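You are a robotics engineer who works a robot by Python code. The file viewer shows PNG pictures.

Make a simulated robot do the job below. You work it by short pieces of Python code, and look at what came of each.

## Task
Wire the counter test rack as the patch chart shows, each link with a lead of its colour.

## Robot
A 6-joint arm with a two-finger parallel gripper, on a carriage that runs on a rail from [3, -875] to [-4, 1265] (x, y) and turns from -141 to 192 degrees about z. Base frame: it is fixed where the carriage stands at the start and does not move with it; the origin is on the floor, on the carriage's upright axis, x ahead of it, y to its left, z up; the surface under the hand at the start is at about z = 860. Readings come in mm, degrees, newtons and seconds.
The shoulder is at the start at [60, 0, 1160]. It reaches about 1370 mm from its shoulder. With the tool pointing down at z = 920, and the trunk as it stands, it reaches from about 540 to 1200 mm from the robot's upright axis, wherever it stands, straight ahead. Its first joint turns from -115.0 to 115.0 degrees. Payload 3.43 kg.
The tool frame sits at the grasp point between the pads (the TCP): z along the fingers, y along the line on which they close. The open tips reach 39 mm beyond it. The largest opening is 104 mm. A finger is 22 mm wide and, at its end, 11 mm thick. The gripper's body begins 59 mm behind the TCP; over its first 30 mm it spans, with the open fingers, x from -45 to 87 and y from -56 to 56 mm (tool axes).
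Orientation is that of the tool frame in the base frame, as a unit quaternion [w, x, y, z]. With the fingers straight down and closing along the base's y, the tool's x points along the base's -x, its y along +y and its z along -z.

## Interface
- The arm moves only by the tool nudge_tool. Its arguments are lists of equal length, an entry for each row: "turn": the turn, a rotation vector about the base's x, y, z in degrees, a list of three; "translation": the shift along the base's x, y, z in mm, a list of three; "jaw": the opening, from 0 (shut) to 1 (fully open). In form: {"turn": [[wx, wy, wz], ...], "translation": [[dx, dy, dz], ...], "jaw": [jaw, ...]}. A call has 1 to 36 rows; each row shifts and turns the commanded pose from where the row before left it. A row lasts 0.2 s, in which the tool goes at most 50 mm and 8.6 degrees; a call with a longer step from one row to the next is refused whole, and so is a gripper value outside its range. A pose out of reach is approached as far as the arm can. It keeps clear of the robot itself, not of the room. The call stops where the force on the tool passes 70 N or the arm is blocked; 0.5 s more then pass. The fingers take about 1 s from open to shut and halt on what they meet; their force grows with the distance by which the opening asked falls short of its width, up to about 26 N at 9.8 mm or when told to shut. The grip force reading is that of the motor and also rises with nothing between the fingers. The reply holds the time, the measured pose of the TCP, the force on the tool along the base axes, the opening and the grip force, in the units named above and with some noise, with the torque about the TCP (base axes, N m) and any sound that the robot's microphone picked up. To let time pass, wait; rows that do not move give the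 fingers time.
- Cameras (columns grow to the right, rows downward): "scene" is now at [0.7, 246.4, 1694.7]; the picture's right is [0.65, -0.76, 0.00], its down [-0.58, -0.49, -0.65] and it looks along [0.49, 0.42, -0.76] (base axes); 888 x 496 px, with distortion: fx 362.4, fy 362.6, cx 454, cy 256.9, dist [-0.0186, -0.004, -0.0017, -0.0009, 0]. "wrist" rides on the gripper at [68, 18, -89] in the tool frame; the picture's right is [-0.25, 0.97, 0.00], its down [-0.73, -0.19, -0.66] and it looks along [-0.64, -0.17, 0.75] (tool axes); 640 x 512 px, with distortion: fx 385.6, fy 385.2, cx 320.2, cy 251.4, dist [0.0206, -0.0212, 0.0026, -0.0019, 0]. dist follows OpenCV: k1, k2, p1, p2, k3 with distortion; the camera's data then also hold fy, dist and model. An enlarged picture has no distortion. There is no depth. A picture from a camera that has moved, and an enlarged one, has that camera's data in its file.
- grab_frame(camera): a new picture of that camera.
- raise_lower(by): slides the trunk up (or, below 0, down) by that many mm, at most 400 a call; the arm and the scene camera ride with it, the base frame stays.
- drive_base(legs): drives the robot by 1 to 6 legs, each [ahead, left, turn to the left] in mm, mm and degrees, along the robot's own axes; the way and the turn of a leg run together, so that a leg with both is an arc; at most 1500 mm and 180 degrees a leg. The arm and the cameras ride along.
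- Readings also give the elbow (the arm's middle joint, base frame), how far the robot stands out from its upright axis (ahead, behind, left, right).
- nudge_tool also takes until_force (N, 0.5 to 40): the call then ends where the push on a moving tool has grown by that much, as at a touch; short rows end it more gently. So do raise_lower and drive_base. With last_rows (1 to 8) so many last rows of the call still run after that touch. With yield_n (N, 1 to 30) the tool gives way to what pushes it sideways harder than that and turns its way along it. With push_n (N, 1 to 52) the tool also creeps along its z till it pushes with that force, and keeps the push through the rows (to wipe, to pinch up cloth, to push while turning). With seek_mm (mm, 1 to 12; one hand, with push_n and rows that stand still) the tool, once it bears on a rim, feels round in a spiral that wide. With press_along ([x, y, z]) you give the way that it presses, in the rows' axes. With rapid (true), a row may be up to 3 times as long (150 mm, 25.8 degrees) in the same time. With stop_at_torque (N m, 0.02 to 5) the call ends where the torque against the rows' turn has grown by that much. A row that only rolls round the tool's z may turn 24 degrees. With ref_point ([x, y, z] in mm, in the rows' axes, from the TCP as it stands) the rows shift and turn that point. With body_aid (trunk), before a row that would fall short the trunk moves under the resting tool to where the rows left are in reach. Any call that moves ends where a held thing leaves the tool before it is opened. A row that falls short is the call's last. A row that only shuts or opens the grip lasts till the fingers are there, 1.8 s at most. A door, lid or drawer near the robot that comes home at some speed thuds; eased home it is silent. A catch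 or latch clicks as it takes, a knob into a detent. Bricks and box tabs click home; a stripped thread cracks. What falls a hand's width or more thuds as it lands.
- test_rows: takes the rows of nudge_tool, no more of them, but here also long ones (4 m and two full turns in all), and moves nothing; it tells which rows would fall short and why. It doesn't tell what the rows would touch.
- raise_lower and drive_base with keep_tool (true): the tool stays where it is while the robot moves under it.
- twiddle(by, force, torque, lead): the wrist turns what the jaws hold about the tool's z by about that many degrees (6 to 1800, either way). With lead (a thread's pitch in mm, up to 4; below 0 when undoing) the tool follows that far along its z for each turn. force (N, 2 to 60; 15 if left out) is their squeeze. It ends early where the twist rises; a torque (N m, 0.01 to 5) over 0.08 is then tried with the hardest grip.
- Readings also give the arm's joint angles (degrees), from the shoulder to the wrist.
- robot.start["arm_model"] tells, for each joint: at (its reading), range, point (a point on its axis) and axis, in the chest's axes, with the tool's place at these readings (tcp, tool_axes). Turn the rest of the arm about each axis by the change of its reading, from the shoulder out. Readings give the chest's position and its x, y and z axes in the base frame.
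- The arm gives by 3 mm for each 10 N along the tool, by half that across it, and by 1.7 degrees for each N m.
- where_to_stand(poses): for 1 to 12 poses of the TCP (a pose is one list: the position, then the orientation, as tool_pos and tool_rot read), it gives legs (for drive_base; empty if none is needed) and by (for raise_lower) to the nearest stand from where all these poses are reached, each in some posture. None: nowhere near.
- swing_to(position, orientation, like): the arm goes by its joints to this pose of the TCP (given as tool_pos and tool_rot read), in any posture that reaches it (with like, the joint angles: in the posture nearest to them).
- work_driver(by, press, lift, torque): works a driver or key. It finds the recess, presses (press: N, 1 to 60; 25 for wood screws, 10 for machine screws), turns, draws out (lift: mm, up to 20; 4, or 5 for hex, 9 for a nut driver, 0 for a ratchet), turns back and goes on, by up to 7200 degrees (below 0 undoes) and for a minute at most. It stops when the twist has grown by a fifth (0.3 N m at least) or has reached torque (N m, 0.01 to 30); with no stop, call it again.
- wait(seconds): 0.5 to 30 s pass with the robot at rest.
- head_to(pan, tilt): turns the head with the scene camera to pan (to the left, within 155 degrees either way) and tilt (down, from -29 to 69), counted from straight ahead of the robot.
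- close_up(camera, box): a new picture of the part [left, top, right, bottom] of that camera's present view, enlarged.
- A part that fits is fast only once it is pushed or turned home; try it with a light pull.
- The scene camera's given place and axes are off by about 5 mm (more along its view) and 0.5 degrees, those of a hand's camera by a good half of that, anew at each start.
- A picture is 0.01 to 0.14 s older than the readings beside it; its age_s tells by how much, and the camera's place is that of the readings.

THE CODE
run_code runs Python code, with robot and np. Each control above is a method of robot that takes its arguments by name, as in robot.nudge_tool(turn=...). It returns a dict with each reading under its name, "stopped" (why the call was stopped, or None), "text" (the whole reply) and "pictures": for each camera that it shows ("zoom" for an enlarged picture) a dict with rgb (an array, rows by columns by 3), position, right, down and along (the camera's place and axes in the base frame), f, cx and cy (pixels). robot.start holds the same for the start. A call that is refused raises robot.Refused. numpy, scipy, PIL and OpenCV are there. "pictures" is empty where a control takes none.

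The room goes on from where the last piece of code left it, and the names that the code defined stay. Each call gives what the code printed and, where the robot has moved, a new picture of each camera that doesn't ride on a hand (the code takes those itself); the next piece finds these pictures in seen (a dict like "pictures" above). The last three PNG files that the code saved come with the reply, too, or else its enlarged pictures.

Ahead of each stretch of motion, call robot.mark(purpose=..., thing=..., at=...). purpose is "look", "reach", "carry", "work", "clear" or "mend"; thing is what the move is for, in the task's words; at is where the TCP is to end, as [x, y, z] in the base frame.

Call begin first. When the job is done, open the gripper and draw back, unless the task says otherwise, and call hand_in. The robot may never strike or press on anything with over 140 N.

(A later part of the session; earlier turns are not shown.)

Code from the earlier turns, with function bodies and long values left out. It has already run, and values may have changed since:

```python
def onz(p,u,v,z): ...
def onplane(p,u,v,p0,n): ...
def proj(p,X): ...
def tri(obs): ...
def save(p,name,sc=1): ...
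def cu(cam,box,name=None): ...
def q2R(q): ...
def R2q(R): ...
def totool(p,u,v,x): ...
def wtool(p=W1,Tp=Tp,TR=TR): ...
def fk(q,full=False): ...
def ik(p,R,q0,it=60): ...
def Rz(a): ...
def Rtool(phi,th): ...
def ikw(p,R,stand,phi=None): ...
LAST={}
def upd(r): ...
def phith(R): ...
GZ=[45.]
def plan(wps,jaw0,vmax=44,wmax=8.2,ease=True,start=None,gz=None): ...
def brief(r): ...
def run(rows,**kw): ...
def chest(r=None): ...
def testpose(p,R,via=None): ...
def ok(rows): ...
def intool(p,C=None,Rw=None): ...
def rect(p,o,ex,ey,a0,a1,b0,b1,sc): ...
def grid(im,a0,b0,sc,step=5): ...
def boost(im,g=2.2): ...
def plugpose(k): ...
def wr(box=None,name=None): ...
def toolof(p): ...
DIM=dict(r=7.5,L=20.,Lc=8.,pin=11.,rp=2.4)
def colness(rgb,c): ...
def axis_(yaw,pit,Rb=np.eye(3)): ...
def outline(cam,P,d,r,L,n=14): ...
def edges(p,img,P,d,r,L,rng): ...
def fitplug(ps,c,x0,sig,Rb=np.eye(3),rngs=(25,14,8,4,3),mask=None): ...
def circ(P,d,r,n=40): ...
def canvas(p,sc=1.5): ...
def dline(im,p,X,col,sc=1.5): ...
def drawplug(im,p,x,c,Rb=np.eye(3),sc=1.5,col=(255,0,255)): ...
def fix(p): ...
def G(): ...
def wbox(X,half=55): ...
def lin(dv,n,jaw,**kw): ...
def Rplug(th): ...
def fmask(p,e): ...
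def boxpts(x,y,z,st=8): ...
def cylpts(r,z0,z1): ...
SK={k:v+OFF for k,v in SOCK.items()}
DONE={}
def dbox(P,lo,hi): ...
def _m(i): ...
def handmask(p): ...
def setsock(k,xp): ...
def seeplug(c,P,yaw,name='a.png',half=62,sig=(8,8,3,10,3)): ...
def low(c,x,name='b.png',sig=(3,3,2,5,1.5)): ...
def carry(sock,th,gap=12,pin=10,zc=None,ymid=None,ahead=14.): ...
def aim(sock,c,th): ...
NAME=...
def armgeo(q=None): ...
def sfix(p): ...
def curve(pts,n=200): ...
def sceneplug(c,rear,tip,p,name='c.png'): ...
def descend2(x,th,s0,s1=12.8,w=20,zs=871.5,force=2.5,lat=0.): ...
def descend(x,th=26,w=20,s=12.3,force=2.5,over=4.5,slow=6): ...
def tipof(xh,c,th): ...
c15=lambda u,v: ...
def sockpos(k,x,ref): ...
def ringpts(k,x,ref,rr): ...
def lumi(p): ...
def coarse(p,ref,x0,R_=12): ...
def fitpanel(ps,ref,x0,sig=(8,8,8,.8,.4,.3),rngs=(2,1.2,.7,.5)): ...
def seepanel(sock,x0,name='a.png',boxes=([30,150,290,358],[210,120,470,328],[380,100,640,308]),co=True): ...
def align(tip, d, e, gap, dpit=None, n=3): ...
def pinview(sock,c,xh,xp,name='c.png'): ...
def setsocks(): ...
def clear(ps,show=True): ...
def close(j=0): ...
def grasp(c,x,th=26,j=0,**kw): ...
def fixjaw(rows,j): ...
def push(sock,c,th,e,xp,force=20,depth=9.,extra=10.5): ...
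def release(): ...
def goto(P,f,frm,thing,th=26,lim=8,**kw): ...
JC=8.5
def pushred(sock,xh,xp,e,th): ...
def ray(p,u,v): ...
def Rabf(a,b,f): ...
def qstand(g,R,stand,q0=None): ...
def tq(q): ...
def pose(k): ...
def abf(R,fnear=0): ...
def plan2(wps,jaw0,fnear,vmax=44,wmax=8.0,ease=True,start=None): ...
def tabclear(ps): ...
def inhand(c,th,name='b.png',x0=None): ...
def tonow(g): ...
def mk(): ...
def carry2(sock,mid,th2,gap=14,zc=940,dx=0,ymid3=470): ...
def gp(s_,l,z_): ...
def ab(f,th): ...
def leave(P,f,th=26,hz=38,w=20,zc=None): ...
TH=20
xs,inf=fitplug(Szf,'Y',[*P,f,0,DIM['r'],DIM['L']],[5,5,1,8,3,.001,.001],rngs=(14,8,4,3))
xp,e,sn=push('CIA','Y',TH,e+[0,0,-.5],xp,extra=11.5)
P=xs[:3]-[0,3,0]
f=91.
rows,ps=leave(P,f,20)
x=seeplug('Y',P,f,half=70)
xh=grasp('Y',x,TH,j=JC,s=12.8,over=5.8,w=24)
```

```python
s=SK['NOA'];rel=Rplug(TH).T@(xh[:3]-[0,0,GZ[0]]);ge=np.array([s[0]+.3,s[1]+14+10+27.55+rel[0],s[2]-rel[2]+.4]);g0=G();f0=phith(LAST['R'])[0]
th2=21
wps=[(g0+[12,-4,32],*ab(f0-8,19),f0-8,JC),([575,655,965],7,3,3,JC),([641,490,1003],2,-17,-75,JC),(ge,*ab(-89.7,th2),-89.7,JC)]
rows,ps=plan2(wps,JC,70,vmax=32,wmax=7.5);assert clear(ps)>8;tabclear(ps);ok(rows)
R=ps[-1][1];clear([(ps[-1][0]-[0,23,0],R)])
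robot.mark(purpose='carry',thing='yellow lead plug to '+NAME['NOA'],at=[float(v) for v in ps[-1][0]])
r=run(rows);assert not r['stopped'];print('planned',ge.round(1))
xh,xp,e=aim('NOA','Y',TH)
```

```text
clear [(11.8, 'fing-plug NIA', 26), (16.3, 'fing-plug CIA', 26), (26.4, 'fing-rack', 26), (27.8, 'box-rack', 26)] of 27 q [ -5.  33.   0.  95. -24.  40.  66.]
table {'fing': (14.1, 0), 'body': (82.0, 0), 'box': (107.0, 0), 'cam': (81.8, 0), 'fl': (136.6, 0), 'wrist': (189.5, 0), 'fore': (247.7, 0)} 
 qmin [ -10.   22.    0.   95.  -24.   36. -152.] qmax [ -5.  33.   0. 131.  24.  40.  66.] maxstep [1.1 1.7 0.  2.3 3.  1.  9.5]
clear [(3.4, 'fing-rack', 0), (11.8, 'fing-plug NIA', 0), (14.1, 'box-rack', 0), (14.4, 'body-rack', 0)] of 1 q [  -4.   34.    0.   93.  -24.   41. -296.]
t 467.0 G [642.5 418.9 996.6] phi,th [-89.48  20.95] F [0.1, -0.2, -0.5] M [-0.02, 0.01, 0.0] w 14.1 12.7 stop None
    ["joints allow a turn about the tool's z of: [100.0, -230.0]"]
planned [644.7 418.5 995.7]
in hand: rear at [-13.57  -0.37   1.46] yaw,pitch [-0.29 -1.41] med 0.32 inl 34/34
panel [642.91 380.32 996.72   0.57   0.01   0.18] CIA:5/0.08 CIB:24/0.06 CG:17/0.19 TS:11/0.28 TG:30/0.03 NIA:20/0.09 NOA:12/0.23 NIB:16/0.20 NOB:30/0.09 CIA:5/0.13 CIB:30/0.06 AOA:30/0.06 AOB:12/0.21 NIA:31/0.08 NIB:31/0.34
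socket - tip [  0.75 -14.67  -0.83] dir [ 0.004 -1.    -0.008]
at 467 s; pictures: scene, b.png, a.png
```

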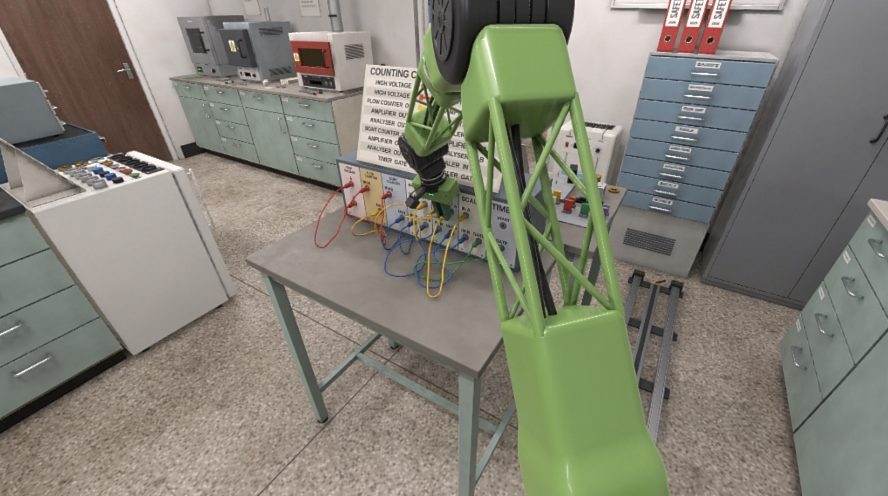

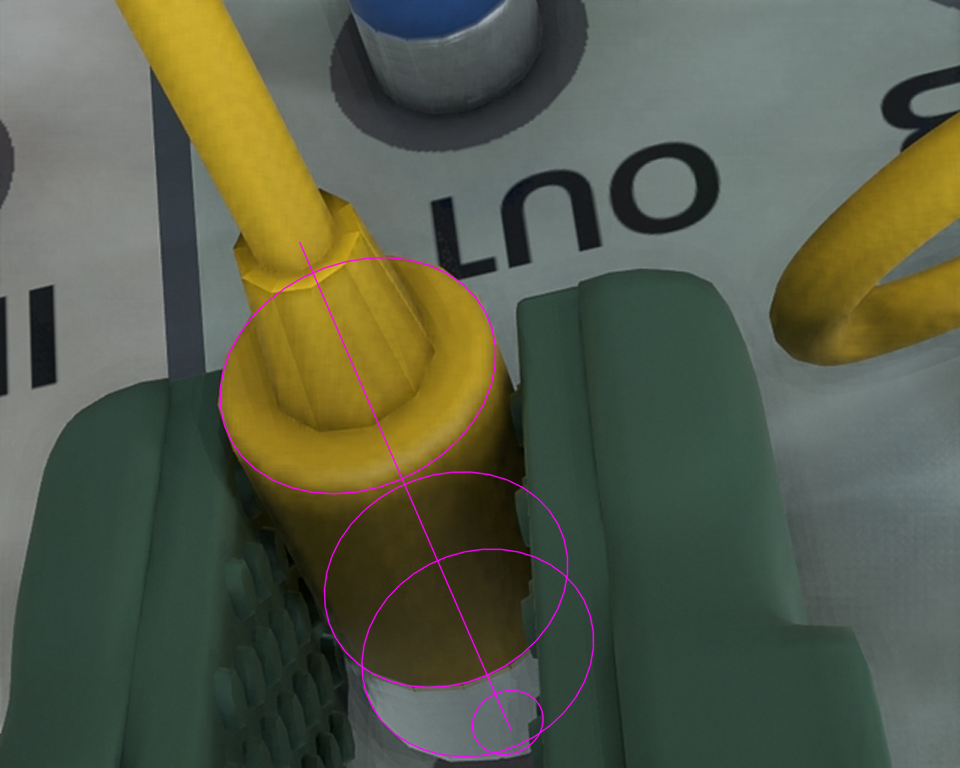

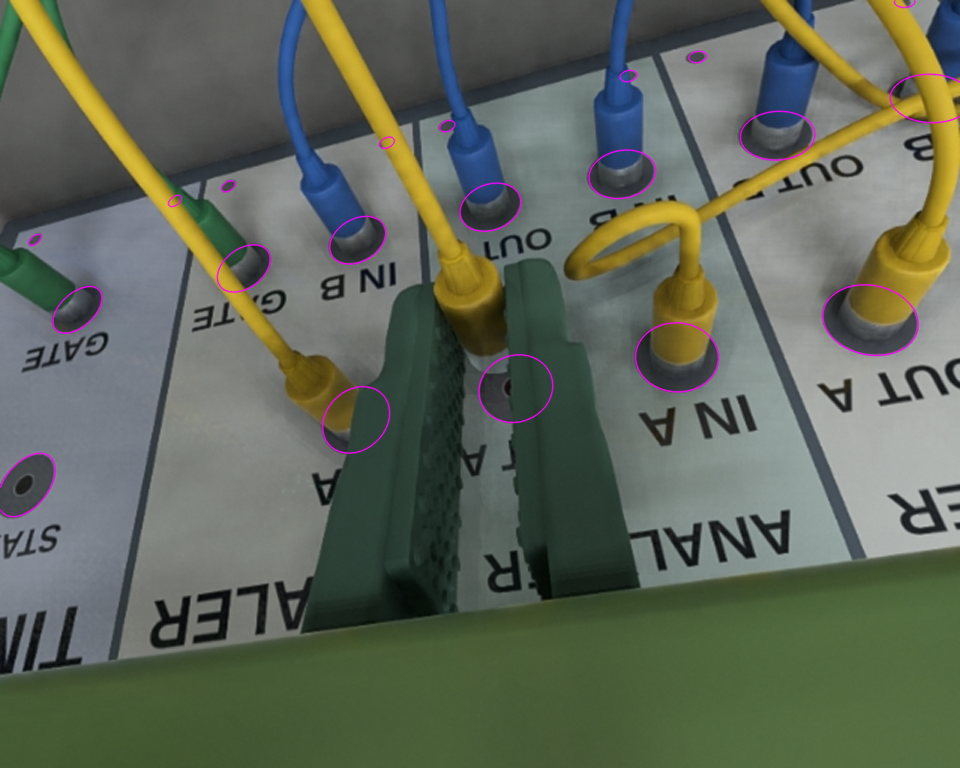

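```python
xp,e,sn=push('NOA','Y',TH,e+[-.45,0,.4],xp,extra=11.5)
```

```text
t 470.7 G [645.6 394.8 996.7] phi,th [-90.16  20.36] F [0.0, 5.5, 2.8] M [0.03, -0.02, 0.06] w 13.7 25.4 stop stopped in row 16: the force on the tool changed by as much as was asked; the commanded pose now lies on the row's line, as far along as the tool got
    ["joints allow a turn about the tool's z of: [100.0, -230.0]", 'heard: snap', "stopped in row 16: the force on the tool changed by as much as was asked; the commanded pose now lies on the row's line, as far along as the tool got"]
in hand: rear at [-13.55  -0.32   1.39] yaw,pitch [-0.32 -1.15] med 0.32 inl 36/37
panel [644.78 379.59 997.16   0.55  -0.01   0.11] CIA:24/0.09 CG:9/0.06 TG:10/0.12 NIA:18/0.03 NOA:5/0.10 CIA:13/0.05 CIB:13/0.10 AOA:27/0.05 NIA:29/0.02
socket - tip [-0.22  8.74 -0.29] SNAP
at 471 s; pictures: scene, a.png
```

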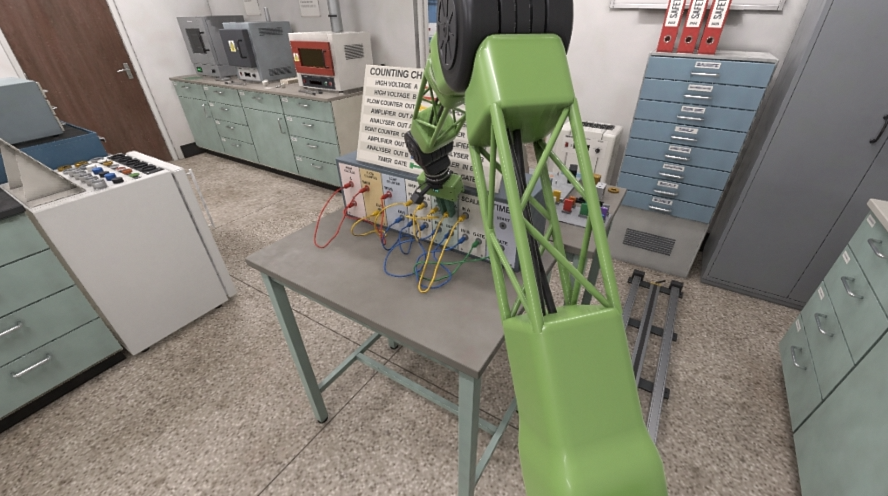

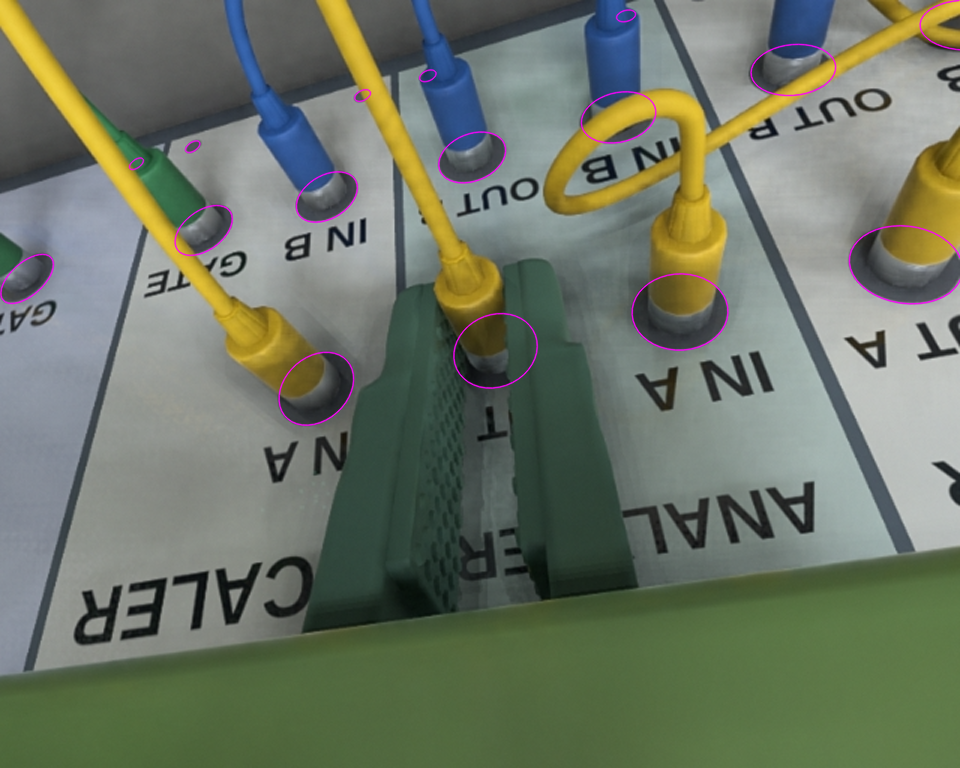

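```python
g0=G();z=LAST['R'][:,2];a0,b0,f0=abf(LAST['R'],-90)
def mk(): return plan2([(g0-40*z,a0,b0,f0,26),([600,490,1065],0,-14,-86,50),([470,570,1090],-1,-6,-75,90),([365,600,1100],-2,-3,-68,104)],26,-90)
rows,ps=mk();assert clear(ps[1:])>8;tabclear(ps);ok(rows)
robot.mark(purpose='clear',thing='yellow lead in '+NAME['NOA'],at=[float(v) for v in ps[-1][0]])
release();rows,ps=mk();r=run(rows);DONE['NOA']='Y'
Sa=cu('scene',[305,160,535,300],'a.png');Sc=cu('scene',[345,55,555,195],'b.png')
```

```text
clear [(27.9, 'fing-rack', 0), (42.0, 'fing-plug NIA', 0), (42.5, 'fing-plug CIA', 0), (49.1, 'fing-chart', 0)] of 10 q [  5.   8.   0. 120.  -4.  51.  19.]
table {'fing': (147.3, 0), 'body': (214.7, 0), 'box': (240.3, 0), 'cam': (213.7, 0), 'fl': (268.9, 0), 'wrist': (316.3, 0), 'fore': (345.0, 0)} 
 qmin [ -6.   8.   0.  92. -22.  43.  19.] qmax [  5.  33.   0. 120.  -4.  51.  63.] maxstep [2.2 2.9 0.  3.7 3.4 2.1 5.7]
t 471.6 G [645.8 395.2 996.5] phi,th [-90.16  20.36] F [-0.6, -0.2, -0.1] M [0.02, -0.01, 0.03] w 26.2 0.2 stop None
    ['mean force: [0.06, -0.06, 0.21]', "joints allow a turn about the tool's z of: [100.0, -230.0]"]
t 474.3 G [ 365.1  599.8 1097.6] phi,th [-67.79   2.62] F [0.5, 0.2, -0.4] M [0.01, -0.02, -0.03] w 103.2 0.0 stop None
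    ["joints allow a turn about the tool's z of: [150.0, -190.0]"]
at 474 s; pictures: scene, a.png, b.png
```

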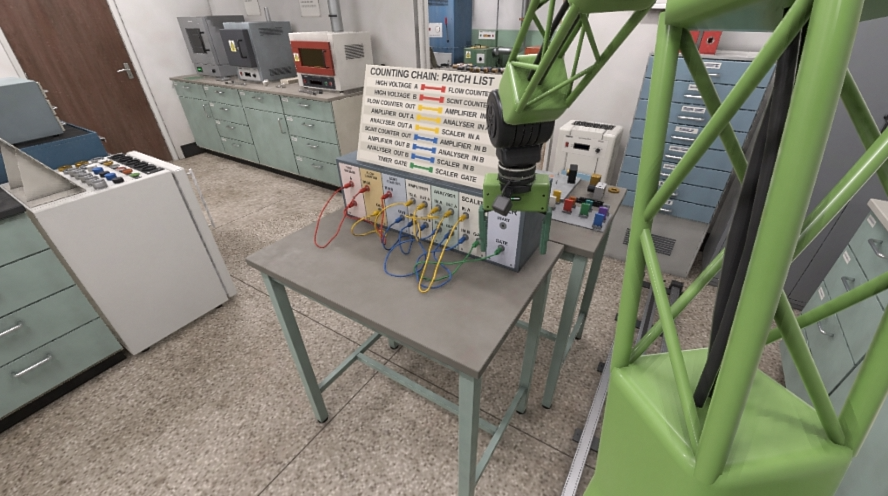

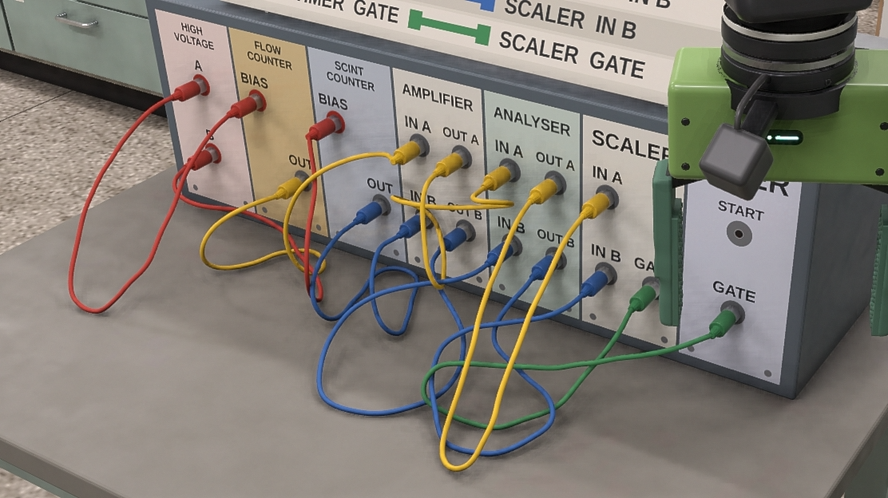

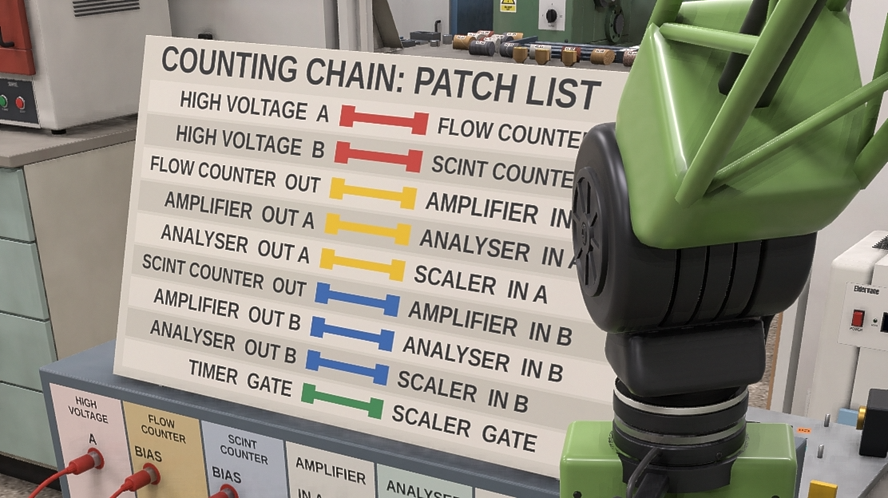

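```python
Z=[cu('scene',b,n) for b,n in (([332,172,412,226],'a.png'),([392,192,472,246],'b.png'),([440,206,520,262],'c.png'))]
for k,c in DONE.items():
    s=SK[k];best=None
    for p in Z:
        q=sfix(p);uv=proj(q,np.array([s+[0,28.5,0],s]))
        m=min(uv[:,0].min(),888-uv[:,0].max(),uv[:,1].min(),q['rgb'].shape[0]-uv[:,1].max())
        if best is None or m>best[0]: best=(m,q)
    q=best[1]
    try:
        xx,inf=fitplug(q,c,[s[0]+4,s[1]+28.5,s[2]-3,-89.7,0,DIM['r'],DIM['L']],[5,.001,5,.5,.5,.001,.001],rngs=(14,8,4,3))
        print(k,c,(xx[:3]-s).round(1),'med %.2f inl %d/%d'%(inf['med'],inf['inl'],inf['n']))
    except Exception as ex: print(k,ex)
```

```text
NIB B [ 4.9 28.5 -4.6] med 0.22 inl 50/55
AOB B [ 5.7 28.5 -5. ] med 0.24 inl 63/70
NIA Y [ 5.5 28.5 -4.1] med 0.02 inl 70/70
AOA Y [ 6.  28.5 -4.3] med 0.24 inl 70/70
HVB R [ 6.4 28.5 -5.2] med 0.25 inl 63/66
SB R [ 6.3 28.5 -4.6] med 0.25 inl 70/70
FO Y [ 6.1 28.5 -4.8] med 0.17 inl 50/57
FB R [ 6.5 28.5 -5.1] med 0.25 inl 70/70
HVA R [ 6.8 28.5 -4.7] med 0.25 inl 70/70
AIB B [ 5.7 28.5 -4.9] med 0.26 inl 48/55
SO B [ 5.9 28.5 -4.9] med 0.24 inl 70/70
AIA Y [ 5.9 28.5 -4.4] med 0.02 inl 70/70
NOB B [ 4.5 28.5 -4.1] med 0.19 inl 49/55
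CIB B [ 4.3 28.5 -4.3] med 0.23 inl 70/70
CG G [ 4.  28.5 -3.8] med 0.24 inl 70/70
TG G [ 3.7 28.5 -3.7] med 0.24 inl 70/70
CIA Y [ 4.7 28.5 -3.6] med 0.02 inl 70/70
NOA Y [ 5.  28.5 -4.1] med 0.01 inl 70/70
at 474 s; pictures: a.png, b.png, c.png
```

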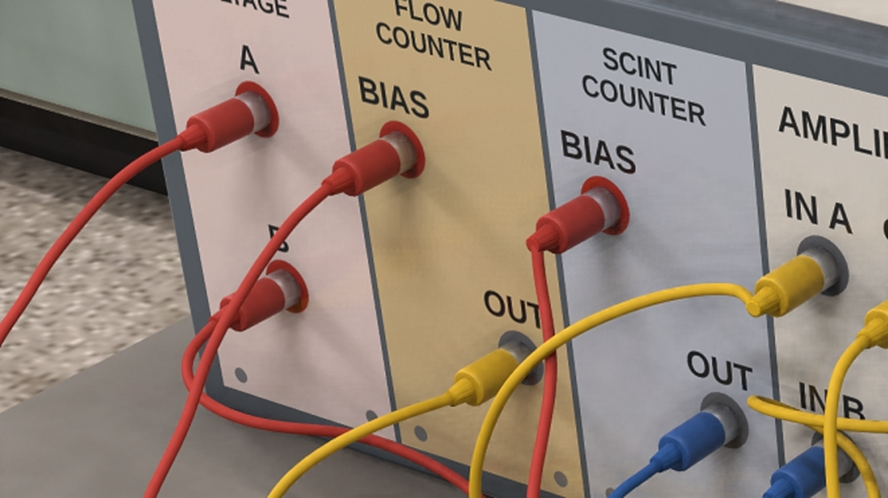

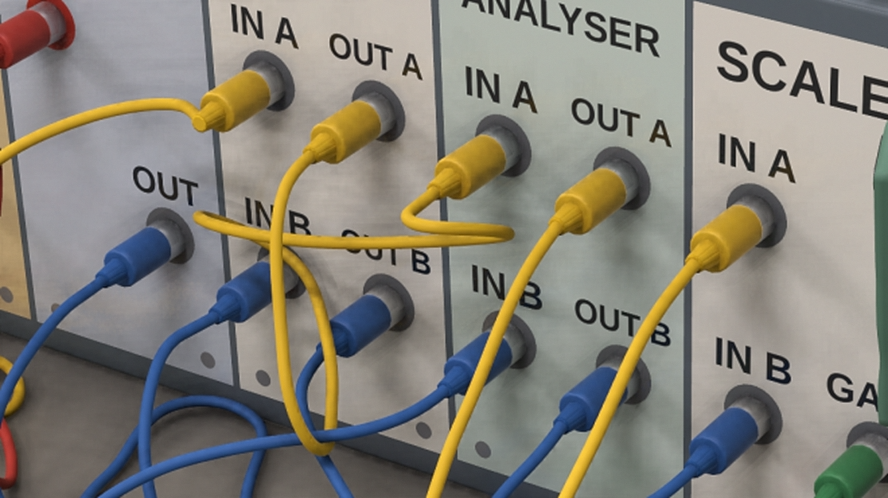

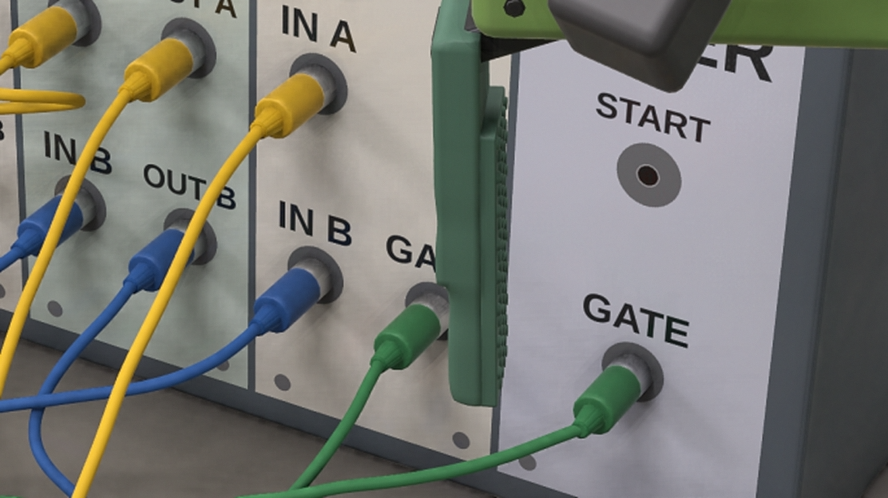

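Request:
hand_in()

```text
Handed in.
```

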